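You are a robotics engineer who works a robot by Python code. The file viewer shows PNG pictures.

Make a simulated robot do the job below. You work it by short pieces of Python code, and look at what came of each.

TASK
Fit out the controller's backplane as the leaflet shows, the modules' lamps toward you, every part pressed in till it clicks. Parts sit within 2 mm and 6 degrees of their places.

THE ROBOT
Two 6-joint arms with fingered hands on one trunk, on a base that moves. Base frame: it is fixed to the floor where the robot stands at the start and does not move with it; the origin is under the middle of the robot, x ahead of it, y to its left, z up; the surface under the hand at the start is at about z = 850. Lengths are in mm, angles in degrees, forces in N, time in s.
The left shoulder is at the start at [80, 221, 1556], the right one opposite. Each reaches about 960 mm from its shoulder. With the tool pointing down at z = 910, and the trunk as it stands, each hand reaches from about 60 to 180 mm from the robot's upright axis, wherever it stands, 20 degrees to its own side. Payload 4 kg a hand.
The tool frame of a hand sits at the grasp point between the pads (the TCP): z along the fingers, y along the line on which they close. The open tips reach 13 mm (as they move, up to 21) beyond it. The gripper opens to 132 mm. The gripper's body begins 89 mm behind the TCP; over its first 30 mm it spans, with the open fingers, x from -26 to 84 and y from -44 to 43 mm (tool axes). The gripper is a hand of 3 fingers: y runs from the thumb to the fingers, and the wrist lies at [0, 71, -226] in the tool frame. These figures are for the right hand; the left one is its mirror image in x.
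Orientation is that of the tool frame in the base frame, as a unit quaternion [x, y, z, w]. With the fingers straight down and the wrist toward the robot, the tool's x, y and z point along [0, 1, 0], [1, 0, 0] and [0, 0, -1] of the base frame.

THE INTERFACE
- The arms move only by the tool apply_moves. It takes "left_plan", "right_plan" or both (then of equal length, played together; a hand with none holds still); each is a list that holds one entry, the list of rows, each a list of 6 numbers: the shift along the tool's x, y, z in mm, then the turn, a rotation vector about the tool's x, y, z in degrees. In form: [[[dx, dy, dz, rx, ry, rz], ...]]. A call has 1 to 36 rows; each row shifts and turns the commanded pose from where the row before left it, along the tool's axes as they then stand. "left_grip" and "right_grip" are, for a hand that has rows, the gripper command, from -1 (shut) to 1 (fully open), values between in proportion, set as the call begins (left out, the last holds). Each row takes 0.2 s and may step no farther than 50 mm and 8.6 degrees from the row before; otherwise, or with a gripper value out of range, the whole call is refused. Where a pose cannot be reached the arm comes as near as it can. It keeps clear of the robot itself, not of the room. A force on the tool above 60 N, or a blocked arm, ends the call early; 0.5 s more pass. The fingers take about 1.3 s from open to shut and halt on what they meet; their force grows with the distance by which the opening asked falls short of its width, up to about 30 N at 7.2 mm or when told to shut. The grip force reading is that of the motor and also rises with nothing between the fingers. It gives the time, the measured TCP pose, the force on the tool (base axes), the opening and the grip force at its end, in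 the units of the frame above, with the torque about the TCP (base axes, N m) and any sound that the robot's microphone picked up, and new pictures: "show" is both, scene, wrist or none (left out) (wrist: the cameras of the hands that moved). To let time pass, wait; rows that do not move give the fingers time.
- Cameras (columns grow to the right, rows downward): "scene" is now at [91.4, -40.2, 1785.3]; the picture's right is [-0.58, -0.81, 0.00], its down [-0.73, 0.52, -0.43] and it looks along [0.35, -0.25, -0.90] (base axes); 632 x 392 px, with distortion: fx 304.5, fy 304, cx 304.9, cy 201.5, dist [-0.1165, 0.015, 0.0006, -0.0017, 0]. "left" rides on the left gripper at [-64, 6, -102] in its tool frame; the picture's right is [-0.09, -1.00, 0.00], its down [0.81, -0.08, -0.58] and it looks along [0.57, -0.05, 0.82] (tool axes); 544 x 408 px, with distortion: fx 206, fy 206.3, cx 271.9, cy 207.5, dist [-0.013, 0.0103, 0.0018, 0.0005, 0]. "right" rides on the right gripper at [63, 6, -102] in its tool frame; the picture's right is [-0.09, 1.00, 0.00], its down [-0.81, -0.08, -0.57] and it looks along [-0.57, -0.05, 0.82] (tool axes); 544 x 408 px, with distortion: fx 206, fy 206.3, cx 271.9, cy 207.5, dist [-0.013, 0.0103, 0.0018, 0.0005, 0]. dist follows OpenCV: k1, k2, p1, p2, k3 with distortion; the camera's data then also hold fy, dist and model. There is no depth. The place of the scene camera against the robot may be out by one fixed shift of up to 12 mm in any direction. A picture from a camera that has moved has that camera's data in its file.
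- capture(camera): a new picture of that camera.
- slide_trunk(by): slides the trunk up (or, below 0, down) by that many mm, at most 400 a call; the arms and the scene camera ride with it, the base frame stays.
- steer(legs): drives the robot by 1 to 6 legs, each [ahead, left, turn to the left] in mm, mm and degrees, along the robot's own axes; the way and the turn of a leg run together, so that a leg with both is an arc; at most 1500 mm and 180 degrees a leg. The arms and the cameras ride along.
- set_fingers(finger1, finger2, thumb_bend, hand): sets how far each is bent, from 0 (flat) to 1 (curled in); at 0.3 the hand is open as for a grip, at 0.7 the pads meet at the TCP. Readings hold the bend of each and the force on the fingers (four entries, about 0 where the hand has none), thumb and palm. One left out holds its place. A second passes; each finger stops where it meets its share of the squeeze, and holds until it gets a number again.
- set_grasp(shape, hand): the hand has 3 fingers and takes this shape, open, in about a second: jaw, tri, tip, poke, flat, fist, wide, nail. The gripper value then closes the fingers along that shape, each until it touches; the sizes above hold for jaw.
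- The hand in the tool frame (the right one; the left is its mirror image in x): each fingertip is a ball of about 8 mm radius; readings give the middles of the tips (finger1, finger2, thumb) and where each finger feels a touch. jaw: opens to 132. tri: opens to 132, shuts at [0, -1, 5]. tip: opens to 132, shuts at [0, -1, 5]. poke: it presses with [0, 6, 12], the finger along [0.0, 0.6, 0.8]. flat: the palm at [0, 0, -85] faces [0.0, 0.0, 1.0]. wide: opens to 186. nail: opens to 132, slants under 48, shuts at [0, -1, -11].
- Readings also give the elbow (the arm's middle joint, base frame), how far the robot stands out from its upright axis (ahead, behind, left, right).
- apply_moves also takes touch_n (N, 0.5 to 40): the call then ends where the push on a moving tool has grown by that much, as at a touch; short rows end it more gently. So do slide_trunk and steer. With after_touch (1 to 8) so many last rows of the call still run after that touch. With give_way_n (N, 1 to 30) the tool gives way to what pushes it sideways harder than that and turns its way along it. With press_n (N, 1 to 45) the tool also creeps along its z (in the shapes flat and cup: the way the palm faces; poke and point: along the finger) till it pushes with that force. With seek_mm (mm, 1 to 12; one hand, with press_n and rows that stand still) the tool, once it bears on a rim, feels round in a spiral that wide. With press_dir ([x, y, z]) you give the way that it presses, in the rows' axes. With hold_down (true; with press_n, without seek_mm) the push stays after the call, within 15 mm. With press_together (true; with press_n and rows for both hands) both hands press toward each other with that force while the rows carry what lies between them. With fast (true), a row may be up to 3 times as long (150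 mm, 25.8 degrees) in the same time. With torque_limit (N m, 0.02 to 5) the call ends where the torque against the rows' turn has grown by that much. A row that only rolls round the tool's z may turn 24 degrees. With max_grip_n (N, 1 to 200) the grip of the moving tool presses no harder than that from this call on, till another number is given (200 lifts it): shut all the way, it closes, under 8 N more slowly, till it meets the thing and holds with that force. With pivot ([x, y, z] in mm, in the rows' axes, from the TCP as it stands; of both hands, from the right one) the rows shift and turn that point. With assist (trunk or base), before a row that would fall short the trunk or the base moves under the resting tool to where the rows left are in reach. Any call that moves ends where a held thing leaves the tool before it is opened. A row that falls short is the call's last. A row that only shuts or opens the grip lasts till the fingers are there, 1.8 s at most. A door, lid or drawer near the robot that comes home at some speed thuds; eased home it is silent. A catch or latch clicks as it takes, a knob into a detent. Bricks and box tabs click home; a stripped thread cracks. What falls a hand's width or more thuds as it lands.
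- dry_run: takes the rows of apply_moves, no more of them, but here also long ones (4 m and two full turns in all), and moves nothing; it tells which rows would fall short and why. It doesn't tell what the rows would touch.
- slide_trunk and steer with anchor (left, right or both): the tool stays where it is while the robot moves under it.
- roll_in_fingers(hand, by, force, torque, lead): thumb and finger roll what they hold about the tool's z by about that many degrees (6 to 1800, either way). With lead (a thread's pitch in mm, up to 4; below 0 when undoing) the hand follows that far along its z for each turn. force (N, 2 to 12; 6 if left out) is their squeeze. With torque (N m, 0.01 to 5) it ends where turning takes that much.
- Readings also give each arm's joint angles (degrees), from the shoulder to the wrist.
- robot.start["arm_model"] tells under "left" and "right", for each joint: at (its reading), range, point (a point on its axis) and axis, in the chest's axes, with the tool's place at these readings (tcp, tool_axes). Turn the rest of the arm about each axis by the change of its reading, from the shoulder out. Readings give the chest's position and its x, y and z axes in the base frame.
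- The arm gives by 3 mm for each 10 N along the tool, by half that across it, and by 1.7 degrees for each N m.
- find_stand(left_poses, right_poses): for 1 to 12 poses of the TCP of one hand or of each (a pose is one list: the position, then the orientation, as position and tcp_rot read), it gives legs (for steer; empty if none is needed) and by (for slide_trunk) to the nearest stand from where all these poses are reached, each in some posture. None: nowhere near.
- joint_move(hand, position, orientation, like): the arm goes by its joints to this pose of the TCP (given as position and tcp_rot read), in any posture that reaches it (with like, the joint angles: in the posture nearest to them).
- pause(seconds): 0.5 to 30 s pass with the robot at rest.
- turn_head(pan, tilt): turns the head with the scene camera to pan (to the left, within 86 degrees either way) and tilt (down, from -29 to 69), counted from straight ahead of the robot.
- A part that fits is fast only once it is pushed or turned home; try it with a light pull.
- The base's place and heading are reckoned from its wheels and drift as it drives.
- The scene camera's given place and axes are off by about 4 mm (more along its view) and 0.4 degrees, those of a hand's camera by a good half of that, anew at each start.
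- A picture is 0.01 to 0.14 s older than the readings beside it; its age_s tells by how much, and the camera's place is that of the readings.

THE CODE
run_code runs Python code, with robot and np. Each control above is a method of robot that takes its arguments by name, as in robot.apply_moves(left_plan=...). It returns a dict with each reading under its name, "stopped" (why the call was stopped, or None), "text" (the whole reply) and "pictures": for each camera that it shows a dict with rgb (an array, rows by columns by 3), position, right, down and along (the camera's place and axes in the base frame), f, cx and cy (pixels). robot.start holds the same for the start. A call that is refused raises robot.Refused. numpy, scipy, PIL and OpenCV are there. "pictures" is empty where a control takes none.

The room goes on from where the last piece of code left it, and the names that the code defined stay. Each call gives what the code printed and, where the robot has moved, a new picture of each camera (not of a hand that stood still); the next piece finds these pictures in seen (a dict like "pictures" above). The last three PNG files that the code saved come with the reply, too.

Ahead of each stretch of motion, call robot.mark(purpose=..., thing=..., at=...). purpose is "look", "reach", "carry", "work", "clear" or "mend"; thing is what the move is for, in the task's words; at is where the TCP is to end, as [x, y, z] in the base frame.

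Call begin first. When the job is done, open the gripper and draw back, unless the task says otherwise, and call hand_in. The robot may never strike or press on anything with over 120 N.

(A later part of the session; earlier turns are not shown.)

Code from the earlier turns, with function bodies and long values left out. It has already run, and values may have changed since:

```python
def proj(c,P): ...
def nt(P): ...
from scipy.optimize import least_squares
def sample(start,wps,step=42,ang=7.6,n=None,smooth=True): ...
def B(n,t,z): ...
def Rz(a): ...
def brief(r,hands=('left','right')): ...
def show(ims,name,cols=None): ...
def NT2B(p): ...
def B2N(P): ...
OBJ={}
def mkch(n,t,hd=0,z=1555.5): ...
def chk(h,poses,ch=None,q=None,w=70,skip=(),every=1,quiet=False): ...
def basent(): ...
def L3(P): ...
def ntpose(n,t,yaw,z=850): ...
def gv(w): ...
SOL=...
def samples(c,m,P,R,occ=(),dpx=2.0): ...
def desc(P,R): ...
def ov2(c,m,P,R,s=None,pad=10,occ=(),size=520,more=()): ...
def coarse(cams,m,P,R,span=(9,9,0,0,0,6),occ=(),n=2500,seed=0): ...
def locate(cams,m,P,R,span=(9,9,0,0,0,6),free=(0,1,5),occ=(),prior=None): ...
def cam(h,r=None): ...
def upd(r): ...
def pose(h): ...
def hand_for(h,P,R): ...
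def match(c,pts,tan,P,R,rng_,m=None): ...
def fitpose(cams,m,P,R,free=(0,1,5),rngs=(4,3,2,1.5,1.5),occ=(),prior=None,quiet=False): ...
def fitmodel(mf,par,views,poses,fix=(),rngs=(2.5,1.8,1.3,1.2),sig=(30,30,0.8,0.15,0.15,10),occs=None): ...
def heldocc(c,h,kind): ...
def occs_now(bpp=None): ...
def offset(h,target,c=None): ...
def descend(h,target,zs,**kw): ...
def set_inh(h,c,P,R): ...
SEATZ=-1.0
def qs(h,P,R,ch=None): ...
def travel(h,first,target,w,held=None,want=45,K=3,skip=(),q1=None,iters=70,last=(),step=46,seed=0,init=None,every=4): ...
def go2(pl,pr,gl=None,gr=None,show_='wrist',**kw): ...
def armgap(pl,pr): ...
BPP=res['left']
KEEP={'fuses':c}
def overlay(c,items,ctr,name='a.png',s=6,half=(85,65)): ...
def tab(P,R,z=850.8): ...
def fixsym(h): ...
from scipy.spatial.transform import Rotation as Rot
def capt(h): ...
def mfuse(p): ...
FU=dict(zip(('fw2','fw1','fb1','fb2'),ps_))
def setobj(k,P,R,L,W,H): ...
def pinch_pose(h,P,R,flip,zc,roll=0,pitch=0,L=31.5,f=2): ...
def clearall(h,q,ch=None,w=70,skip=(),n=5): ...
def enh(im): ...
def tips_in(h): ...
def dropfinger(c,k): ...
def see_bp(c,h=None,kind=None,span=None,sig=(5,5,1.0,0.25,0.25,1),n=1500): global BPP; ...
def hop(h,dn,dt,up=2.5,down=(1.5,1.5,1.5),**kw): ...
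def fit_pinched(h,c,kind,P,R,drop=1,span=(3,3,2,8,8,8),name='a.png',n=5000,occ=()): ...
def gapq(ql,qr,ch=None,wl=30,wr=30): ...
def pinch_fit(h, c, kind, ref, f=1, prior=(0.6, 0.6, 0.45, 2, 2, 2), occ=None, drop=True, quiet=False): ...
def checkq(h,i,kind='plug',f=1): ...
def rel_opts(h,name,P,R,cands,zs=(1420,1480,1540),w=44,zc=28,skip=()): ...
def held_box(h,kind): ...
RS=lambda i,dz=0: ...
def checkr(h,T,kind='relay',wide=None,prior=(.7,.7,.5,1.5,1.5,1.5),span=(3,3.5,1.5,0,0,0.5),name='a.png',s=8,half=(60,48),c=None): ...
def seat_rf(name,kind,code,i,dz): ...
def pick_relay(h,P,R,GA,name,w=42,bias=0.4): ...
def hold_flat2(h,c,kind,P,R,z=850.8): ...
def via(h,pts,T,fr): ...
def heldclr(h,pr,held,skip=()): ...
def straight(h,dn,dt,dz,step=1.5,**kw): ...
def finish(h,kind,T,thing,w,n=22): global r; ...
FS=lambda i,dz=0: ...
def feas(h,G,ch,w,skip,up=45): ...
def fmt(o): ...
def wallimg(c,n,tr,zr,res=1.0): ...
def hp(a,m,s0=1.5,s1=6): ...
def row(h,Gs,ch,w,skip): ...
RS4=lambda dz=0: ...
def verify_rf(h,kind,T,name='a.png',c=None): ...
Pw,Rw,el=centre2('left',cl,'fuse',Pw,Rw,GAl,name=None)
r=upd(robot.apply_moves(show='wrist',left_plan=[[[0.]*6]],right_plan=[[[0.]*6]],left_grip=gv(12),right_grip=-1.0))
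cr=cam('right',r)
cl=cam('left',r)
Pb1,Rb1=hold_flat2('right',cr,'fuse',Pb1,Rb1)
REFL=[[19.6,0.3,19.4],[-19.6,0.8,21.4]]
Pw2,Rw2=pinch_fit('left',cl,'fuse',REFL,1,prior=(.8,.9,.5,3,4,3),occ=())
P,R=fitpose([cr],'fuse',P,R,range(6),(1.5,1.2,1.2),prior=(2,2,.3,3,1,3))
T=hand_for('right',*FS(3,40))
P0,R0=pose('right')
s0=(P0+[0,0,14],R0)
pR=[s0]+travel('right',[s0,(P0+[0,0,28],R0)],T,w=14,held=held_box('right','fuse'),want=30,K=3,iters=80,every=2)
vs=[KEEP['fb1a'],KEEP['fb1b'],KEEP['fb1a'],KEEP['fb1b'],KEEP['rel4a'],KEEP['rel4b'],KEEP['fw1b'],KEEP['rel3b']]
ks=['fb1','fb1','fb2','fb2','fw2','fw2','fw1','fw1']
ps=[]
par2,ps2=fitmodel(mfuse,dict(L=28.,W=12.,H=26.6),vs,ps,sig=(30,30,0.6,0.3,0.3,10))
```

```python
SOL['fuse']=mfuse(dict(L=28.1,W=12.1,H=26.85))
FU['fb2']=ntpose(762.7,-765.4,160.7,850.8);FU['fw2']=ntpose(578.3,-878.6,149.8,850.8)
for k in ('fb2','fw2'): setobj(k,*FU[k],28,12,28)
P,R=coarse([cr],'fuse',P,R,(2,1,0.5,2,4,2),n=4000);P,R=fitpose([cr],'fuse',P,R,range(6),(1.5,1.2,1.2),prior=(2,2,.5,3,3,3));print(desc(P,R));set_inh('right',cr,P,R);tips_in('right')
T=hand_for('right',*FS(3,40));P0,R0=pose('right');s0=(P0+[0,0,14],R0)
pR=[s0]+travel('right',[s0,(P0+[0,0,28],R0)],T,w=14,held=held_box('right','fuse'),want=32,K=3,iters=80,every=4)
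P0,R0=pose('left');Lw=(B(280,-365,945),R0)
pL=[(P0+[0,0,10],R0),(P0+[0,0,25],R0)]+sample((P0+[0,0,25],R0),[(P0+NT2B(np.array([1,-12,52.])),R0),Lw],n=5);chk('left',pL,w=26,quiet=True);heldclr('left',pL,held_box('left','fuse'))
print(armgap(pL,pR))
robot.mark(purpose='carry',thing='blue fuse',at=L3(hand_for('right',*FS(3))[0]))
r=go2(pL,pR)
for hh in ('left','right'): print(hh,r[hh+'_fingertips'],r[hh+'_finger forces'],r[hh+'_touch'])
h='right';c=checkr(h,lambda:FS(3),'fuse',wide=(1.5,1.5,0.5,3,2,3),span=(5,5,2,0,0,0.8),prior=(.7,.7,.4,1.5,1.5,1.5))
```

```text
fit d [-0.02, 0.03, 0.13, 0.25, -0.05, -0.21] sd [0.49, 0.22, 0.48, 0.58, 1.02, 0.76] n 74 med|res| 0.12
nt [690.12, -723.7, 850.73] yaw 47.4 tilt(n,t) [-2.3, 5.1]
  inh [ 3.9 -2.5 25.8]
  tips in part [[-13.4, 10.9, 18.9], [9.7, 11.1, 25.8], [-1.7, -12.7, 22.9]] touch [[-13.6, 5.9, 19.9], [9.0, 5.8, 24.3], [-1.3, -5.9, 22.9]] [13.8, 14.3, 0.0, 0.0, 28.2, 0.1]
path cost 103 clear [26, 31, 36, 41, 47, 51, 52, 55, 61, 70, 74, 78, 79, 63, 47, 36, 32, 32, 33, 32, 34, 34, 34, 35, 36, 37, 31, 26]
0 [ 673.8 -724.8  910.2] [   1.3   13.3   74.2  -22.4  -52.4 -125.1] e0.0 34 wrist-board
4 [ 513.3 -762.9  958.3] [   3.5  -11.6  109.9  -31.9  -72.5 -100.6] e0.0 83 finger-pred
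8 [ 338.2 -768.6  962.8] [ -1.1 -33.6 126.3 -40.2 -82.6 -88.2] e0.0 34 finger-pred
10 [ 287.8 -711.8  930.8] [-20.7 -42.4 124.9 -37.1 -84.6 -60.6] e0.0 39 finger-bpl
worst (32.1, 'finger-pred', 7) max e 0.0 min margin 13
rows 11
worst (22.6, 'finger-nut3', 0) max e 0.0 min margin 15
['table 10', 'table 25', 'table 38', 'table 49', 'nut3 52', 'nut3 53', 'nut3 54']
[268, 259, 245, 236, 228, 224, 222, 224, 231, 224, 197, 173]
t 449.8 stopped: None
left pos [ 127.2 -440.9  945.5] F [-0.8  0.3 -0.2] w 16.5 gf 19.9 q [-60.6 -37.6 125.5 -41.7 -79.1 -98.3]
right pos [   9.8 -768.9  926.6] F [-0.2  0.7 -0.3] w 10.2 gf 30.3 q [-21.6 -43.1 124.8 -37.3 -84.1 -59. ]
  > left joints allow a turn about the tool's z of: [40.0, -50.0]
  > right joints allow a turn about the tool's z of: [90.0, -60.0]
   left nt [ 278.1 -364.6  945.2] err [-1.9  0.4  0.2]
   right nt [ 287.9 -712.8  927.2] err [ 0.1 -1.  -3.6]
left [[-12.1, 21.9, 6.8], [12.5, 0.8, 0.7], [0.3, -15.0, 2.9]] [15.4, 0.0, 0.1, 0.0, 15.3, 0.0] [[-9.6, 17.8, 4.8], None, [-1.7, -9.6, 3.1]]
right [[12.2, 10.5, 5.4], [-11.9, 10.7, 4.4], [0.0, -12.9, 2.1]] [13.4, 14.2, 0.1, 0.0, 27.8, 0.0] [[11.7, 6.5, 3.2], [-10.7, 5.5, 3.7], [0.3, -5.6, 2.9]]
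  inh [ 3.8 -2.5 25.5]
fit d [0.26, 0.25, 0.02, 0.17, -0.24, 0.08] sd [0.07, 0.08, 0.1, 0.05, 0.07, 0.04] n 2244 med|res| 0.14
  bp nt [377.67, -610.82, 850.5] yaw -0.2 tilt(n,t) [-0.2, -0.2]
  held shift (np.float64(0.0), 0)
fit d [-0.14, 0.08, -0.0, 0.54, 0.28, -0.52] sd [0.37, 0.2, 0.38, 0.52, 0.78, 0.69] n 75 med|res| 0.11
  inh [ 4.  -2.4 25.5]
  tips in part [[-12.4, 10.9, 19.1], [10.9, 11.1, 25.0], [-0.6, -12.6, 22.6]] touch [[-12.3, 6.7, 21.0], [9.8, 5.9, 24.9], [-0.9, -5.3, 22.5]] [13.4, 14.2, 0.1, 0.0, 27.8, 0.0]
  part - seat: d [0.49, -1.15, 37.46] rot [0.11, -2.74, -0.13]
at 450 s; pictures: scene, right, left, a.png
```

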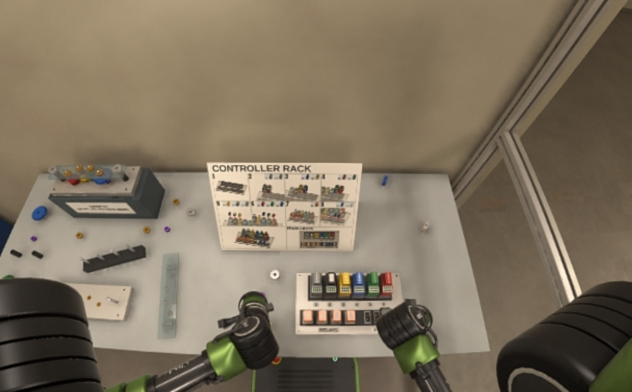

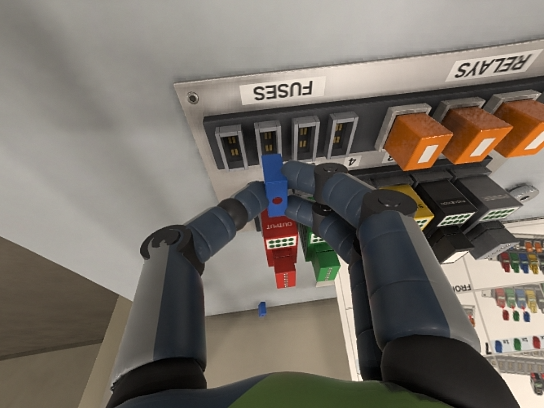

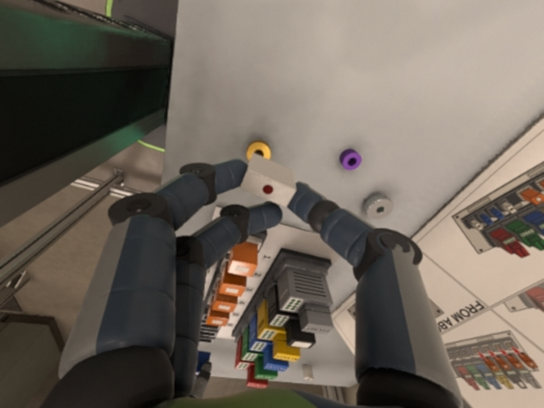

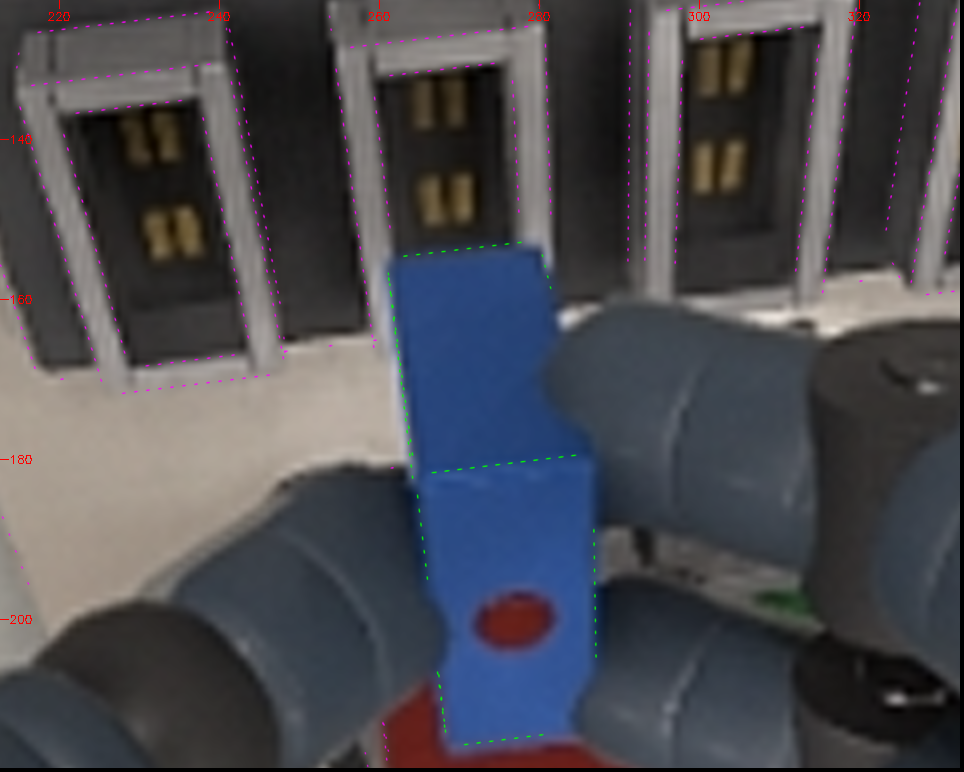

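```python
def dot_uv(c,u0,rad=8):
    rgb=np.asarray(c['rgb']).astype(float);x0,y0=int(round(u0[0])),int(round(u0[1]));a=rgb[y0-rad:y0+rad+1,x0-rad:x0+rad+1]
    s=(a[...,0]-a[...,2])/(a.sum(2)+30);Y,X=np.mgrid[-rad:rad+1,-rad:rad+1];ins=np.hypot(X,Y)<=rad
    hi=np.percentile(s[ins],93);lo=np.median(s[ins&(np.hypot(X,Y)>rad-1.5)]);w=np.clip(((s-lo)/(hi-lo)-0.35)/0.3,0,1)*ins
    return np.array([x0+(w*X).sum()/w.sum(),y0+(w*Y).sum()/w.sum()])
for cc,(P,R) in zip(vs,ps2):
    u=proj(cc,P+R@[0,0,26.85])[0];print((dot_uv(cc,u)-u).round(2),end=' ')
def fit_dot(c,P,R,prior=(1,1,.4,2,2,2),occ=(),dz=0.0,wd=3.0):
    m=SOL['fuse'];P0,R0=np.array(P,float),R.copy();x=np.zeros(6);top=np.array([0,0,26.85+dz])
    PR=lambda x:(P0+R0@x[:3],R0@Rot.from_rotvec(np.radians(x[3:])).as_matrix())
    u=dot_uv(c,dot_uv(c,proj(c,P+R@top)[0]))
    for rg in (2,1.6,1.3,1.2):
        P,R=PR(x);pts,tan=samples(c,m,P,R,occ);uv,nv,w=match(c,pts,tan,P,R,rg,m);fs=max(.35,rg/4)
        def f(x):
            P,R=PR(x);r_=((proj(c,pts@R.T+P)-uv)*nv).sum(1)
            return np.r_[np.sign(r_)*fs*np.sqrt(np.log1p((r_/fs)**2)*w),(proj(c,P+R@top)[0]-u)*wd,x/np.array(prior)]
        s=least_squares(f,x,max_nfev=25);x=s.x
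    print('  dot fit',x.round(2).tolist(),'dot res',(s.fun[-8:-6]/wd).round(2),'med %.2f'%np.median(np.abs(s.fun)));return PR(x)
o=heldocc(c,h,'fuse');P,R=fit_dot(c,o[1],o[2],occ=occs_now());set_inh(h,c,P,R);tips_in(h);offset(h,FS(3),c)
show([enh(ov2(c,'fuse',P,R,pad=12,size=800))],'a.png')
```

```text
[ 0.  -0.1] [0.  0.2] [0.5 0.9] [0.4 2.2] [-0.  -0.5] [ 0.2 -0.3] [0.1 0.3] [0.3 0.2]   dot fit [0.26, 0.01, 0.15, 0.04, 1.21, -0.09] dot res [-0.1 -0.1] med 0.17
  inh [ 3.7 -2.4 25.4]
  tips in part [[-13.1, 10.9, 18.6], [10.1, 11.2, 25.0], [-1.3, -12.6, 22.5]] touch [[-13.0, 6.7, 20.5], [9.0, 5.9, 25.0], [-1.6, -5.3, 22.3]] [13.4, 14.2, 0.1, 0.0, 27.8, 0.0]
  part - seat: d [0.75, -1.13, 37.62] rot [0.16, -1.53, -0.22]
at 450 s; pictures: a.png
```

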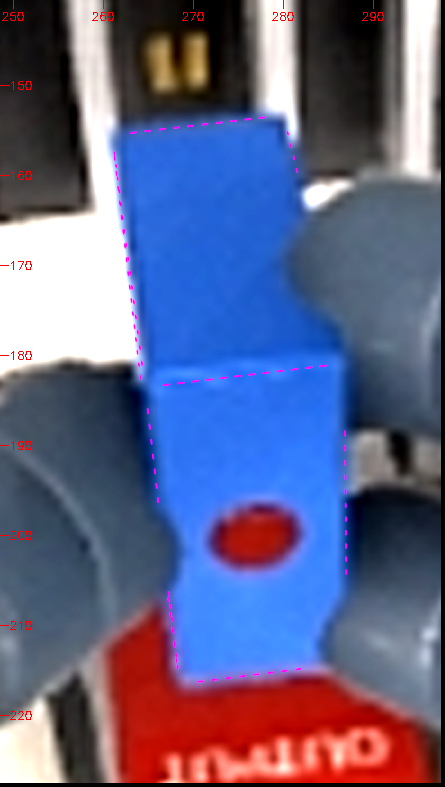

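```python
def checkf(h,T,prior=(.7,.7,.3,1.2,1.2,1.2),span=(3,3.5,1.5,0,0,0.5),name='a.png',s=10,half=(45,42),c=None,ref=None,f=1):
    c=c or cam(h,r);m,oc=see_bp(c,h,'fuse',span=span);o=occs_now()+[(SOL['bp'],*BPP)]
    if ref is not None: P,R=pinch_fit(h,c,'fuse',ref,f,prior=(.6,.6,.35,2,2,2),occ=o,quiet=True);cc=dropfinger(dict(c),2-f)
    else: P,R=heldocc(c,h,'fuse')[1:];cc=c
    P,R=fit_dot(cc,P,R,prior,o);set_inh(h,c,P,R);tips_in(h);offset(h,T(),c)
    if name: overlay(cc,[('fuse',P,R,o,(0,255,0)),(m,*BPP,[heldocc(c,h,'fuse')],(255,0,255))],P+[0,0,10],name,s=s,half=half)
    return c
r=descend(h,FS(3),[30,21,15.5,14]);print(r['right_finger forces'],r['right_fingertips'])
c=checkf(h,lambda:FS(3));KEEP['aud6']=(c,BPP,heldocc(c,h,'fuse'))
```

```text
t 451.0 stopped: None
right pos [   9.5 -768.   905.3] F [ 1.1 -0.4 -0.5] w 10.1 gf 29.6 q [-20.9 -41.3 120.7 -36.9 -82.5 -59.5]
  > right joints allow a turn about the tool's z of: [100.0, -60.0]
  nt [ 287.6 -711.5  905.3] err [-0.3  0.1  1.7] rot err [0.18, 0.03, 0.17]
[13.2, 14.7, 0.0, 0.1, 27.9, 0.1] [[12.2, 10.2, 5.2], [-11.9, 10.7, 4.4], [0.0, -12.9, 2.1]]
fit d [0.24, 0.28, 0.05, 0.22, -0.21, 0.09] sd [0.07, 0.07, 0.08, 0.04, 0.07, 0.03] n 2195 med|res| 0.14
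  bp nt [377.69, -610.71, 850.36] yaw -0.3 tilt(n,t) [-0.2, -0.2]
  dot fit [-0.17, -0.23, 0.05, -0.2, 0.17, 0.04] dot res [-0.1 -0. ] med 0.19
  inh [ 3.8 -2.6 25.3]
  tips in part [[-13.0, 10.7, 18.8], [10.2, 11.3, 25.1], [-1.2, -12.5, 22.4]] touch [[-12.4, 6.3, 19.3], [10.3, 5.3, 24.7], [-1.2, -7.3, 22.6]] [13.2, 14.7, 0.0, 0.1, 27.9, 0.1]
  part - seat: d [-0.26, -0.3, 15.94] rot [-0.07, 0.17, 0.34]
at 451 s; pictures: scene, right, a.png
```

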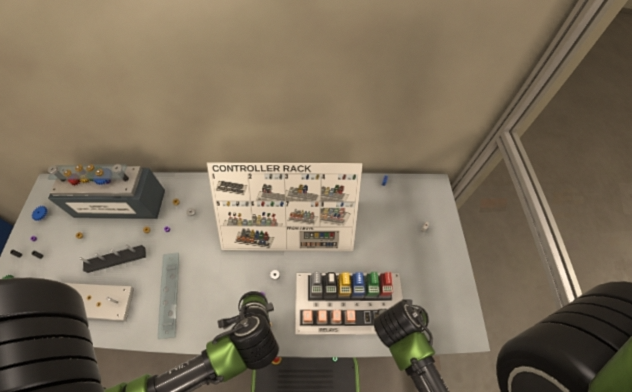

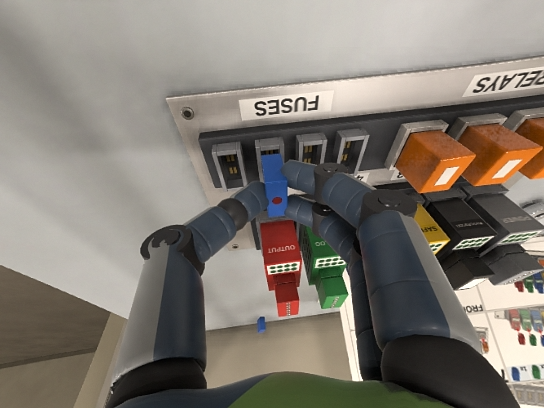

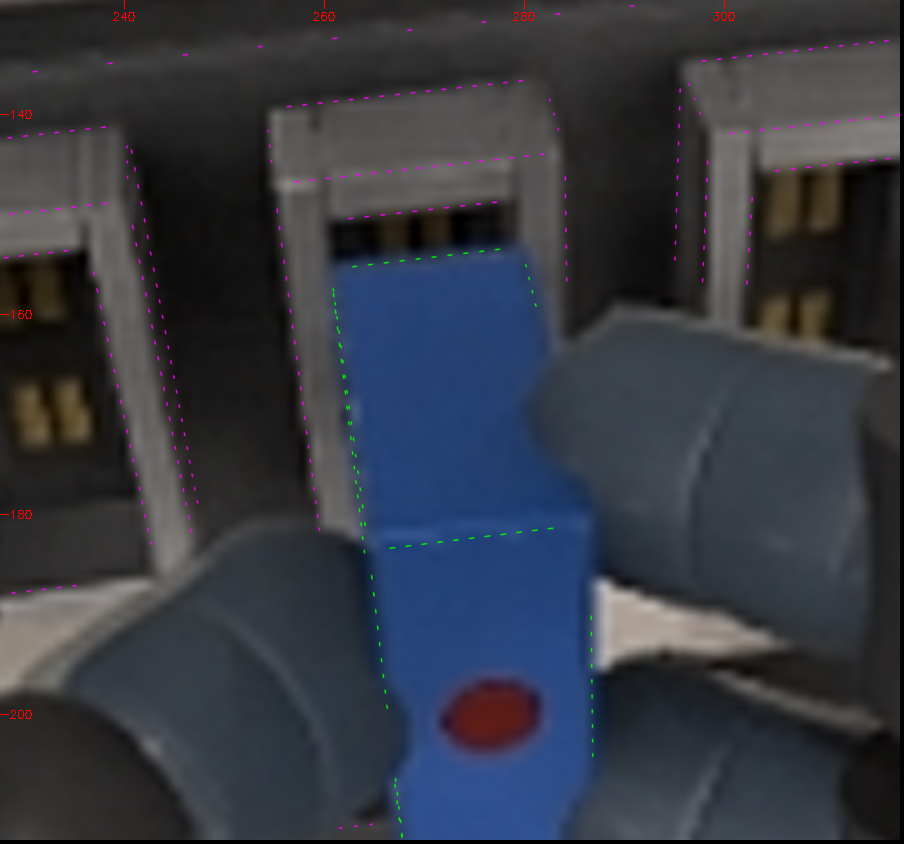

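```python
r=straight(h,0.2,0.2,16)
c=checkf(h,lambda:FS(3))
```

```text
t 453.1 stopped: stopped in row 8 (right hand): the force on the tool changed by as much as was asked; the commanded pose now lies on the row's line, as far along as the tool got
right pos [  10.2 -766.   899.8] F [0.  0.9 1.2] w 10.1 gf 30.6 q [-21.3 -40.9 119.5 -36.9 -82.2 -58.7]
  > right joints allow a turn about the tool's z of: [100.0, -60.0]
  > stopped in row 8 (right hand): the force on the tool changed by as much as was asked; the commanded pose now lies on the row's line, as far along as the tool got
  nt [ 288.  -710.3  899.6] err [ 0.1  1.  10.2] rot err [0.04, 0.07, 0.05]
  F nt [-0.3  0.8  1.2] [0.01, 0.0, 0.0] [[11.7, 9.9, 3.7], [-11.9, 10.7, 4.4], [0.0, -12.9, 2.1]] [14.0, 14.7, 0.0, 0.1, 28.4, 0.1]
fit d [0.23, 0.25, 0.08, 0.2, -0.19, 0.08] sd [0.07, 0.07, 0.08, 0.04, 0.06, 0.03] n 2121 med|res| 0.13
  bp nt [377.6, -610.42, 850.71] yaw -0.3 tilt(n,t) [-0.2, -0.2]
  dot fit [0.24, -0.0, 0.08, 0.15, 0.04, -0.35] dot res [-0.1  0.1] med 0.13
  inh [ 3.6 -2.6 25.3]
  tips in part [[-13.2, 10.3, 20.2], [9.9, 11.4, 25.0], [-1.4, -12.4, 22.3]] touch [[-13.0, 6.8, 19.3], [9.3, 5.3, 24.4], [-1.8, -6.4, 22.1]] [14.0, 14.7, 0.0, 0.1, 28.4, 0.1]
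  part - seat: d [0.23, 0.71, 9.84] rot [0.13, 0.27, -0.03]
at 453 s; pictures: scene, right, a.png
```

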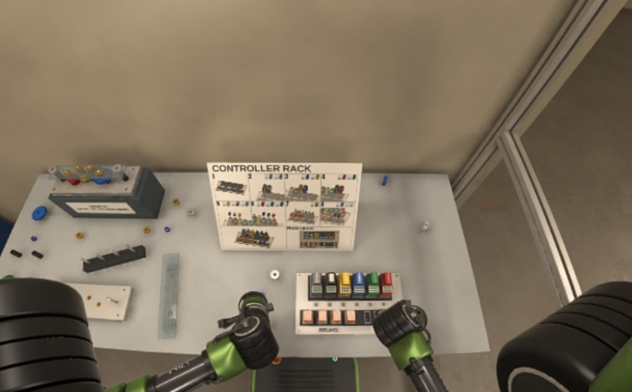

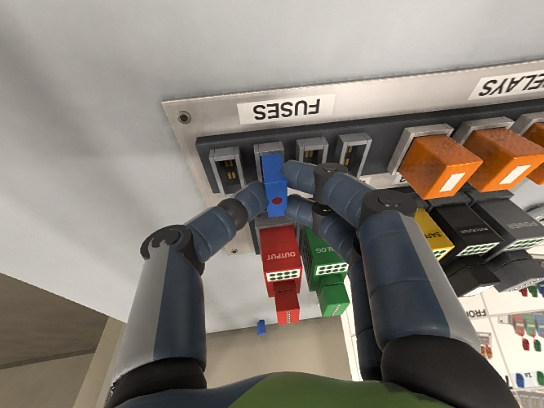

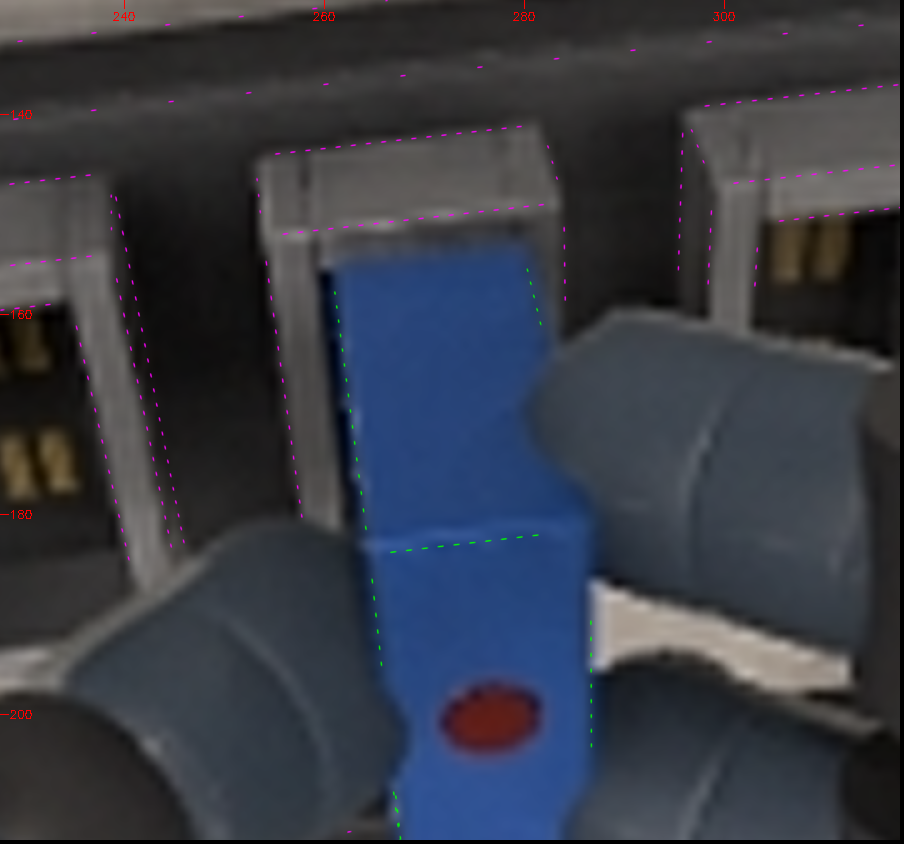

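```python
r=hop(h,0.35,-0.7,up=2.0,down=(1.3,)*9,touch_n=5)
c=checkf(h,lambda:FS(3))
```

```text
t 455.0 stopped: stopped in row 7 (right hand): the force on the tool changed by as much as was asked; the commanded pose now lies on the row's line, as far along as the tool got
right pos [   9.2 -766.9  898.8] F [0.2 1.4 1.8] w 9.6 gf 29.7 q [-20.8 -41.  119.6 -37.  -81.9 -59.1]
  > right joints allow a turn about the tool's z of: [100.0, -60.0]
  > stopped in row 7 (right hand): the force on the tool changed by as much as was asked; the commanded pose now lies on the row's line, as far along as the tool got
  nt [ 287.5 -711.7  899.9] err [-0.9 -0.8 10. ] rot err [-0.01, 0.02, -0.04]
  F nt [-0.3  1.4  1.8]
fit d [0.24, 0.28, 0.04, 0.21, -0.18, 0.09] sd [0.07, 0.07, 0.08, 0.04, 0.06, 0.03] n 2123 med|res| 0.13
  bp nt [377.09, -610.97, 850.83] yaw -0.3 tilt(n,t) [-0.2, -0.2]
  dot fit [-0.01, -0.23, 0.02, 0.11, -0.19, 0.09] dot res [0.  0.1] med 0.13
  inh [ 3.6 -2.8 25.2]
  tips in part [[-13.3, 10.3, 18.6], [10.0, 11.7, 24.9], [-0.8, -11.4, 21.1]] touch [[-12.8, 5.6, 19.6], [9.5, 6.0, 25.2], [-1.1, -6.7, 21.4]] [14.1, 13.9, 0.0, 0.1, 27.7, 0.0]
  part - seat: d [0.28, -0.5, 10.05] rot [0.22, 0.09, 0.06]
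at 455 s; pictures: scene, a.png
```

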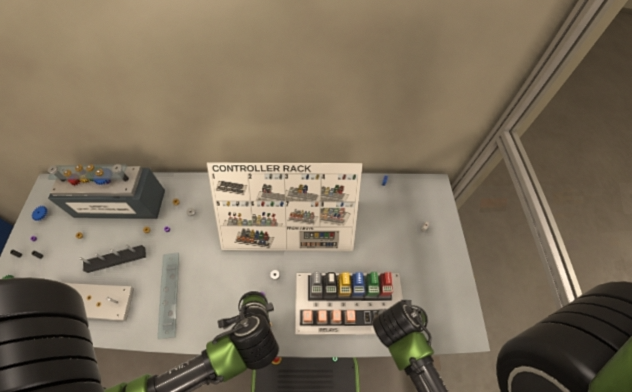

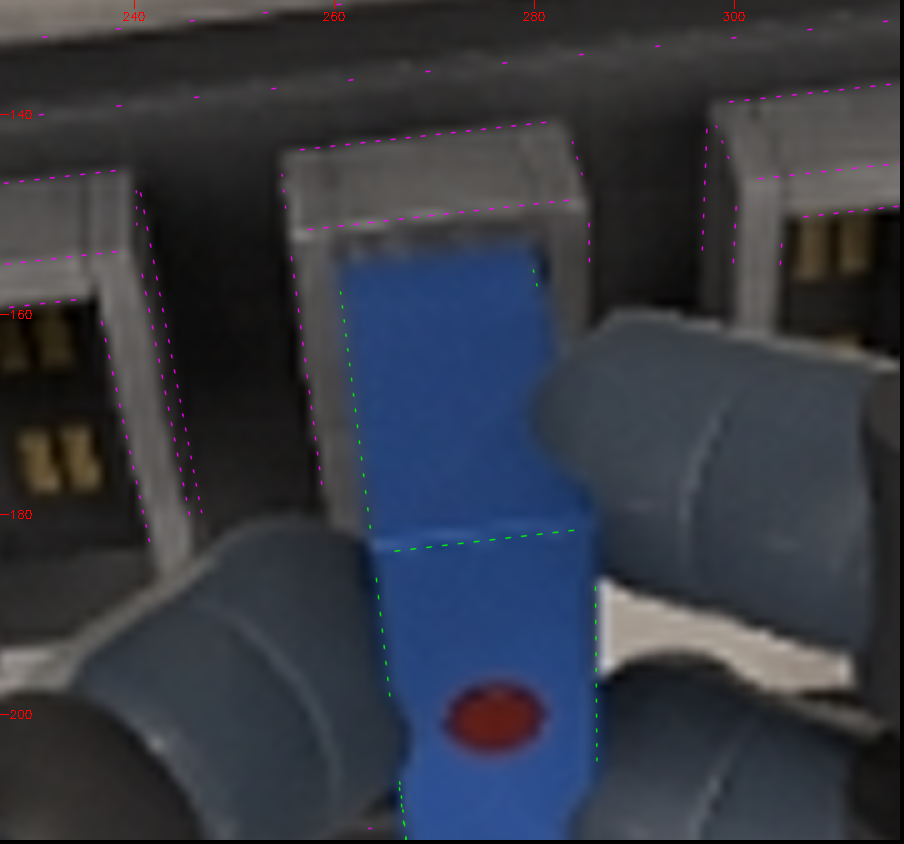

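```python
r=hop(h,0.75,0.4,up=2.0,down=(1.3,)*9,touch_n=5)
c=checkf(h,lambda:FS(3))
```

```text
t 457.4 stopped: stopped in row 9 (right hand): the force on the tool changed by as much as was asked; the commanded pose now lies on the row's line, as far along as the tool got
right pos [  11.7 -768.2  896.6] F [ 0.4 -1.1  0.4] w 9.5 gf 30.0 q [-21.  -40.6 118.7 -37.1 -81.5 -58.6]
  > right joints allow a turn about the tool's z of: [100.0, -60.0]
  > stopped in row 9 (right hand): the force on the tool changed by as much as was asked; the commanded pose now lies on the row's line, as far along as the tool got
  nt [ 289.8 -711.2  895.9] err [1.6 0.1 5.7] rot err [-0.11, -0.15, 0.02]
  F nt [ 0.8 -0.9  0.4]
fit d [0.29, 0.19, 0.12, 0.14, -0.25, 0.05] sd [0.07, 0.07, 0.07, 0.04, 0.06, 0.03] n 2129 med|res| 0.13
  bp nt [378.41, -611.01, 851.22] yaw -0.3 tilt(n,t) [-0.3, -0.1]
  dot fit [-0.09, -0.14, -0.0, 0.11, -0.52, -0.26] dot res [0.  0.1] med 0.09
  inh [ 3.7 -3.  25.2]
  tips in part [[-13.1, 10.4, 18.7], [10.3, 11.9, 24.8], [-1.1, -11.6, 21.5]] touch [[-13.1, 5.8, 20.2], [10.1, 6.7, 24.3], [-1.4, -6.3, 21.4]] [13.4, 14.2, 0.1, 0.1, 28.1, 0.0]
  part - seat: d [1.29, -0.13, 5.64] rot [0.29, -0.51, -0.19]
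at 457 s; pictures: scene, right, a.png
```

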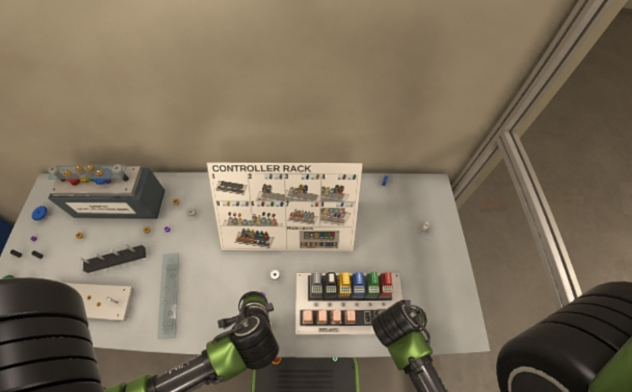

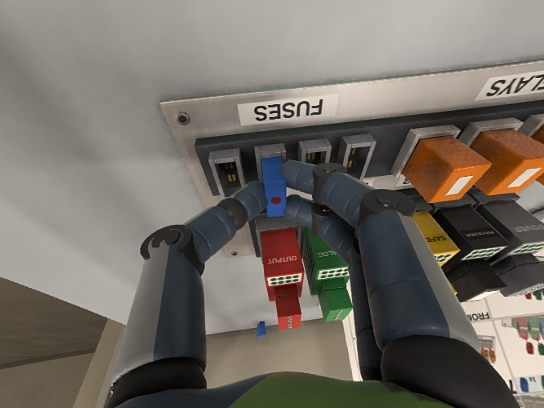

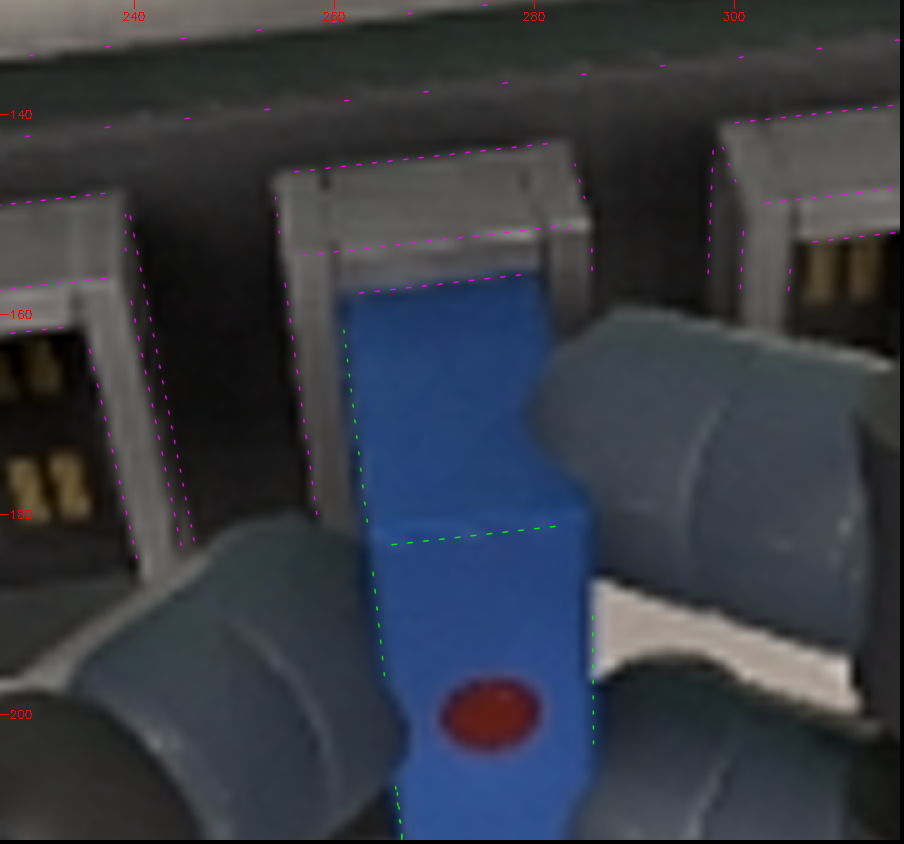

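```python
ok=finish(h,'fuse',lambda:FS(3),'blue fuse',26,n=20)
if not ok: c=checkf(h,lambda:FS(3))
```

```text
t 459.3 stopped: None
right pos [  13.3 -767.9  887.9] F [-0.2 -3.2 18. ] w 11.5 gf 29.9 q [-21.1 -40.  117.1 -37.3 -80.8 -57.9]
  > right joints allow a turn about the tool's z of: [100.0, -60.0]
  > heard: snap
  moved [ 1.2 -0.1 -8. ] T [0.03, -0.01, 0.06] [('left_mean force', [-0.09, -0.23, -0.06]), ('right_mean force', [0.46, -1.73, 12.22])]
True [15.6, 16.3, 0.0, 0.0, 35.0, 0.0] [[12.3, 10.0, 4.1], [-11.9, 10.7, 4.4], [-0.3, -11.7, 2.4]]
t 459.9 stopped: None
right pos [  11.2 -768.1  888.3] F [2.  0.1 2.3] w 11.5 gf 29.5 q [-20.6 -40.1 117.4 -37.1 -80.7 -58.6]
  > right joints allow a turn about the tool's z of: [100.0, -60.0]
  nt [ 289.4 -711.6  888.3] err [-1.7  0.3 -6.9] rot err [0.02, 0.17, 0.04]
  F nt [1.8 0.8 2.3]
t 461.6 stopped: None
right pos [  11.4 -765.9  889.5] F [1.2 6.4 5.1] w 25.6 gf 0.2 q [-20.9 -40.2 117.6 -37.  -81.1 -58.4]
  > right joints allow a turn about the tool's z of: [100.0, -60.0]
  tips [[11.9, 21.9, 5.0], [-11.5, 20.8, 4.7], [0.2, -19.2, 2.8]] ff [0.2, 0.0, 0.0, 0.1, 7.2, 0.1] T [0.0, 0.0, -0.03] nt [ 288.8 -709.8  889.9]
fit d [0.36, 0.21, 0.18, 0.14, -0.33, 0.05] sd [0.07, 0.07, 0.07, 0.04, 0.06, 0.03] n 2077 med|res| 0.13
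  bp nt [377.97, -610.57, 850.71] yaw -0.2 tilt(n,t) [-0.3, -0.1]
fit d [-0.01, 0.06, 1.09, -0.15, -0.11, 0.08] sd [0.29, 0.19, 0.66, 0.45, 0.57, 0.41] n 74 med|res| 0.14
  against seat [-0.   0.1  1.1] [-0.2 -0.1  0.1]
at 462 s; pictures: scene, right, a.png
```

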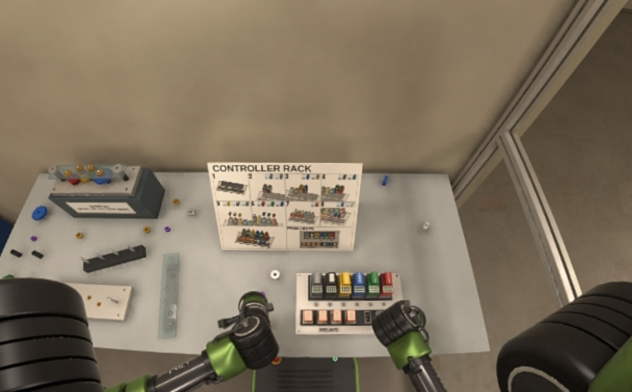

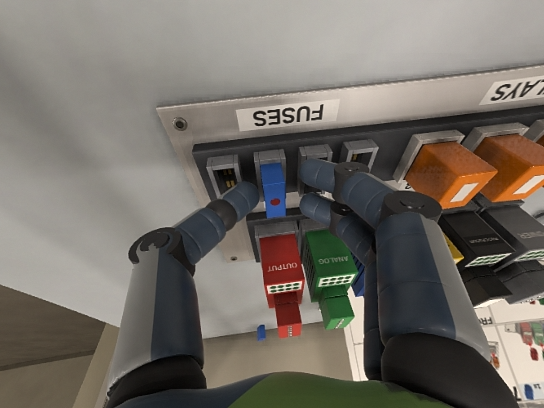

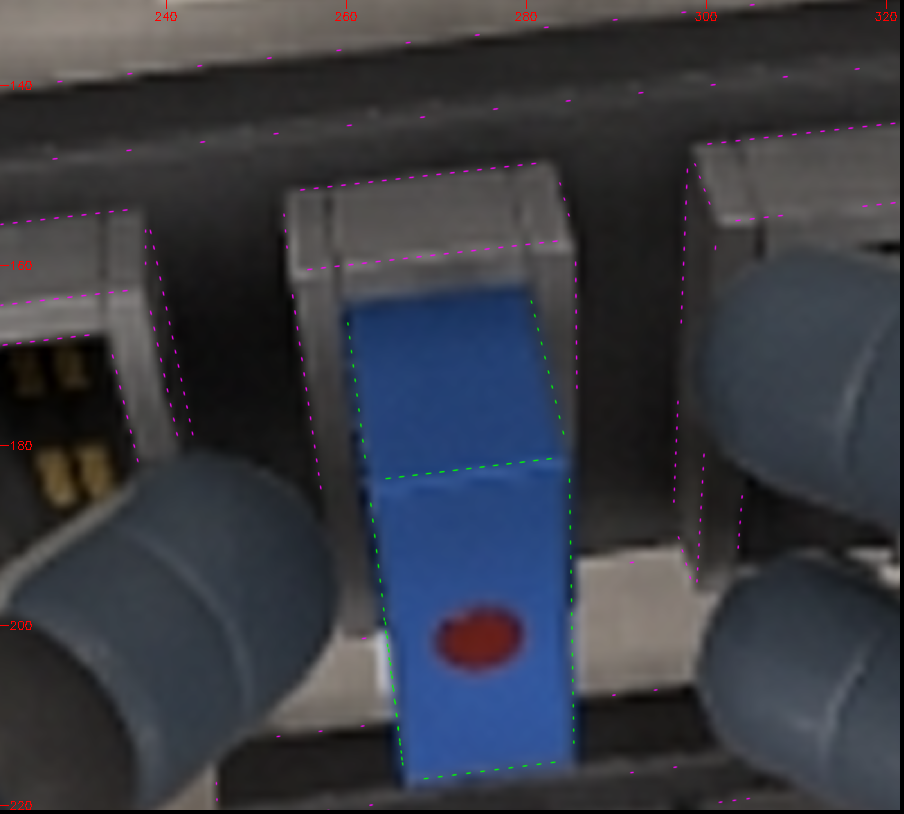

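```python
seat_rf('f3','fuse','f',3,SEATZ+0.8);KEEP['aud7']=(cam(h,r),BPP,None)
GAr=(0,21.6,3,4,28.1,1);Gr=pinch_pose('right',*FU['fb2'],*GAr);Grp=(Gr[0]+[0,0,42]+NT2B(np.array([-6,0,0.])),Gr[1])
print(qs('right',*Gr),clearall('right',qs('right',*Gr)[0],w=40,skip=('fb2',)))
P0,R0=pose('right');s0=(P0+[0,0,16],R0)
pR=[s0]+travel('right',[s0,(P0+[0,0,36],R0)],Grp,w=40,want=32,K=3,iters=80,every=2)
cl=capt('left');Pw2,Rw2=pinch_fit('left',cl,'fuse',REFL,1,prior=(.8,.9,.4,3,3,3),occ=());Pw2,Rw2=fit_dot(dropfinger(dict(cl),1),Pw2,Rw2,(.8,.8,.3,2,2,2));set_inh('left',cl,Pw2,Rw2);tips_in('left');print(desc(Pw2,Rw2))
show([enh(ov2(dropfinger(dict(cl),1),'fuse',Pw2,Rw2,pad=20,size=700))],'a.png')
FSr=lambda i,dz=0:(FS(i,dz)[0],FS(i)[1]@Rz(180))
T=hand_for('left',*FSr(4,46));Gi=hand_for('left',*FSr(4));print(nt(T[0]),B2N(T[1][:,2]),qs('left',*T),qs('left',*Gi),clearall('left',qs('left',*Gi)[0],w=22,skip=('bpl',)))
```

```text
[array([   2.3,   39.8,   25.2,  -39.1,  -32.3, -117. ])] ['finger-wall 2', 'finger-table 11', 'hand-wall 16', 'wrist-board 37', 'fore-board 42']
path cost 133 clear [24, 32, 31, 33, 36, 37, 40, 40, 40, 37, 39, 51, 66, 69, 62, 56, 54, 57, 58, 61, 67, 65, 52, 42, 35, 30, 27, 8]
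0 [ 292.4 -709.6  932.1] [-19.4 -41.4 125.1 -36.5 -84.7 -63.2] e0.0 28 finger-f3
2 [ 356.5 -714.5  989.2] [-10.  -37.5 131.8 -35.8 -80.  -75.2] e0.0 39 finger-pred
4 [ 441.6 -722.7  988.8] [ -3.7 -26.4 124.7 -34.1 -74.1 -83.9] e0.0 40 finger-pred
6 [ 525.5 -732.6  968.9] [ -0.  -13.8 112.  -31.8 -68.9 -92.3] e0.0 64 finger-board
8 [ 607.3 -749.   945.1] [   2.8    0.5   94.9  -28.9  -63.4 -106.2] e0.0 59 finger-board
10 [ 688.1 -760.7  923. ] [   3.4   15.8   72.7  -27.9  -54.9 -119.5] e0.0 43 wrist-board
12 [ 759.5 -760.3  918.4] [   2.3   31.5   47.8  -28.9  -44.2 -129.9] e0.0 8 finger-wall
worst (8.3, 'finger-wall', 12) max e 0.0 min margin 8
rows 13
  from tips, shift (np.float64(-0.5), 0)
fit d [0.2, -0.32, 0.04, -0.51, 0.36, -0.26] sd [0.46, 0.32, 0.39, 0.73, 1.04, 1.28] n 102 med|res| 0.08
  inh [-5.9  1.3 25.3]
  tips in part [[20.0, 1.0, 20.3], [-6.7, 17.3, 24.9], [-19.7, 0.4, 20.4]] touch [[14.6, 1.3, 21.9], None, [-13.7, 0.7, 19.9]] [15.1, 0.0, 0.1, 0.1, 15.1, 0.0]
  dot fit [-0.26, -0.08, 0.1, -0.84, -0.59, 0.61] dot res [ 0.1 -0.2] med 0.13
  inh [-5.9  1.1 25.2]
  tips in part [[20.5, 0.6, 20.0], [-6.0, 17.1, 25.1], [-19.2, 0.4, 20.5]] touch [[15.1, 0.9, 21.7], None, [-13.2, 0.7, 20.0]] [15.1, 0.0, 0.1, 0.1, 15.1, 0.0]
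nt [275.36, -359.28, 919.63] yaw 178.4 tilt(n,t) [-4.7, -0.0]
[ 293.7 -744.6  935.1] [-0.  0. -1.] [array([-78. ,  22.2,  67. , -37.7, -93.4, -85.7])] [array([-78. ,  24. ,  56.4, -37.7, -86.4, -80.4])] ['finger-red 4', 'finger-f3 14', 'finger-pred 19', 'finger-table 25', 'finger-green 35']
at 462 s; pictures: a.png
```

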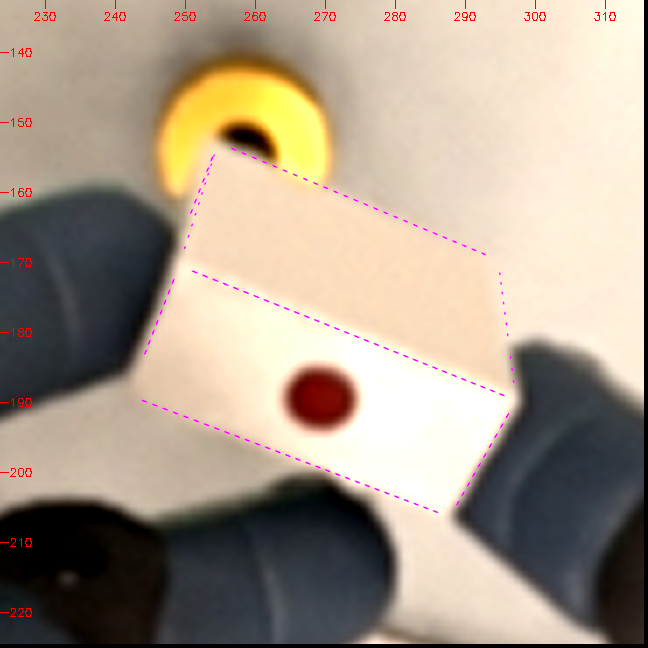

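```python
bn=basent();ch=mkch(bn[0],bn[1],bn[2],1502)
for nm,GG in (('pre',Grp),('grasp',Gr)):
    qr=qs('right',*GG,ch)[0]
    for dz in (46,0): print(nm,qr.round(),dz,gapq(qs('left',*hand_for('left',*FSr(4,dz)),ch)[0],qr,ch))
DZ=np.array([0,0,36.])
pR=[s0]+travel('right',[s0,(P0+[0,0,36],R0)],(Grp[0]+DZ,Grp[1]),w=40,want=32,K=3,iters=80,every=4)
Tl=(T[0]+DZ,T[1])
pL=sample(pose('left'),via('left',[(282,-450,972),(288,-600,978)],Tl,(0.3,0.65)),step=44);chk('left',pL,w=22,every=2);heldclr('left',pL,held_box('left','fuse'))
for lag in (4,6,8): print(lag,armgap([pose('left')]*lag+pL,pR))
```

```text
pre [   2.   27.   61.  -26.  -52. -135.] 46 (-5, 'wrist', 'elbow', array([ 251., -762., 1176.]), array([ 343., -712., 1188.]))
pre [   2.   27.   61.  -26.  -52. -135.] 0 (9, 'wrist', 'elbow', array([ 252., -763., 1130.]), array([ 343., -712., 1188.]))
grasp [   2.   31.   48.  -30.  -44. -129.] 46 (13, 'wrist', 'upper', array([ 251., -762., 1176.]), array([ 328., -712., 1246.]))
grasp [   2.   31.   48.  -30.  -44. -129.] 0 (30, 'wrist', 'elbow', array([ 252., -763., 1130.]), array([ 362., -713., 1201.]))
path cost 124 clear [24, 32, 30, 31, 33, 35, 37, 35, 35, 33, 39, 54, 72, 77, 69, 65, 65, 64, 64, 66, 68, 66, 55, 46, 41, 39, 27, 8]
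0 [ 292.  -709.6  931.5] [-19.7 -41.4 125.  -36.7 -84.8 -63.3] e0.0 28 finger-f3
4 [ 440.2 -727.   989.1] [ -6.2 -24.9 124.1 -37.9 -77.6 -86.4] e0.0 37 finger-pred
8 [ 606.4 -757.   965.2] [   2.     1.7   97.1  -31.6  -68.9 -107.7] e0.0 64 finger-board
12 [ 759.5 -760.3  954.4] [   2.3   29.6   57.2  -25.7  -50.8 -134.6] e0.0 8 finger-wall
worst (8.3, 'finger-wall', 12) max e 0.0 min margin 9
rows 13
0 [ 279.7 -404.7  960.7] [-64.9 -31.2 125.2 -41.  -87.  -99.2] e0.0 67 finger-r1
2 [ 283.7 -488.5  974.6] [-71.  -17.9 119.2 -40.8 -97.  -99.2] e0.0 59 finger-grey
4 [ 287.  -573.9  977.8] [ -74.5   -4.8  108.2  -40.6 -101.3  -97.8] e0.0 57 finger-black
6 [ 290.4 -659.4  976.8] [ -76.6    8.1   93.4  -39.6 -101.8  -94.8] e0.0 54 finger-green
8 [ 293.7 -744.6  971.1] [-78.   21.7  73.7 -38.1 -98.3 -89.6] e0.0 48 finger-red
worst (48.4, 'finger-red', 8) max e 0.0 min margin 8
['nut3 70', 'r1 52', 'r1 44', 'r2 46', 'r3 47', 'r4 47', 'green 56', 'red 53', 'red 52']
4 [175, 173, 179, 191, 168, 138, 95, 50, 8, -39, -84, -88, -35, -2]
6 [175, 173, 179, 191, 208, 221, 178, 135, 88, 37, -4, -28, -37, -11, -2]
8 [175, 173, 179, 191, 208, 221, 218, 215, 165, 120, 80, 51, 32, 23, -1, -11, -2]
at 462 s; pictures: none, as the robot has not moved
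```

```python
Gw=pinch_pose('right',*FU['fw2'],0,21.6,0,2.5,28.1,1)
for z in (1502,1538):
  ch=mkch(bn[0],bn[1],bn[2],z)
  for up in (0,42):
    qr=qs('right',Gw[0]+[0,0,up],Gw[1],ch)[0]
    print(z,up,qr.round(),[gapq(qs('left',*hand_for('left',*FSr(4,dz)),ch)[0],qr,ch)[:3] for dz in (70,46,0)])
for p_ in (4,7):
  for roll in (3,8):
    GG=pinch_pose('right',*FU['fb2'],0,21.6,roll,p_,28.1,1)
    print(p_,roll,[(z,q.round(),clearall('right',q,mkch(bn[0],bn[1],bn[2],z),w=38,skip=('fb2',),n=2)) for z in (1502,1538) for q in qs('right',*GG,mkch(bn[0],bn[1],bn[2],z))])
```

```text
1502 0 [  16.    4.   87.  -24.  -55. -141.] [(-73, 'flange', 'fore'), (-70, 'flange', 'fore'), (-81, 'fore', 'elbow')]
1502 42 [  16.    3.   94.  -23.  -62. -144.] [(-74, 'flange', 'fore'), (-72, 'flange', 'fore'), (-80, 'fore', 'elbow')]
1538 0 [  16.    4.   80.  -27.  -50. -138.] [(-80, 'fore', 'elbow'), (-88, 'fore', 'elbow'), (-66, 'fore', 'elbow')]
1538 42 [  16.    4.   88.  -24.  -56. -142.] [(-75, 'fore', 'elbow'), (-82, 'fore', 'elbow'), (-65, 'fore', 'elbow')]
4 3 [(1502, array([   2.,   31.,   48.,  -30.,  -44., -129.]), ['finger-wall 3', 'finger-table 11']), (1538, array([   2.,   35.,   34.,  -36.,  -36., -121.]), ['finger-wall 3', 'finger-table 11'])]
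4 8 [(1502, array([   4.,   29.,   50.,  -23.,  -42., -132.]), ['finger-wall 4', 'finger-table 11']), (1538, array([   4.,   33.,   37.,  -28.,  -34., -126.]), ['finger-wall 4', 'finger-table 11'])]
7 3 [(1502, array([   1.,   29.,   51.,  -32.,  -42., -126.]), ['finger-wall 6', 'finger-table 9']), (1538, array([   1.,   32.,   38.,  -39.,  -35., -118.]), ['finger-wall 6', 'finger-table 9'])]
7 8 [(1502, array([   3.,   27.,   53.,  -25.,  -41., -130.]), ['finger-wall 7', 'finger-table 9']), (1538, array([   3.,   31.,   41.,  -31.,  -33., -123.]), ['finger-wall 7', 'finger-table 9'])]
at 462 s; pictures: none, as the robot has not moved
```

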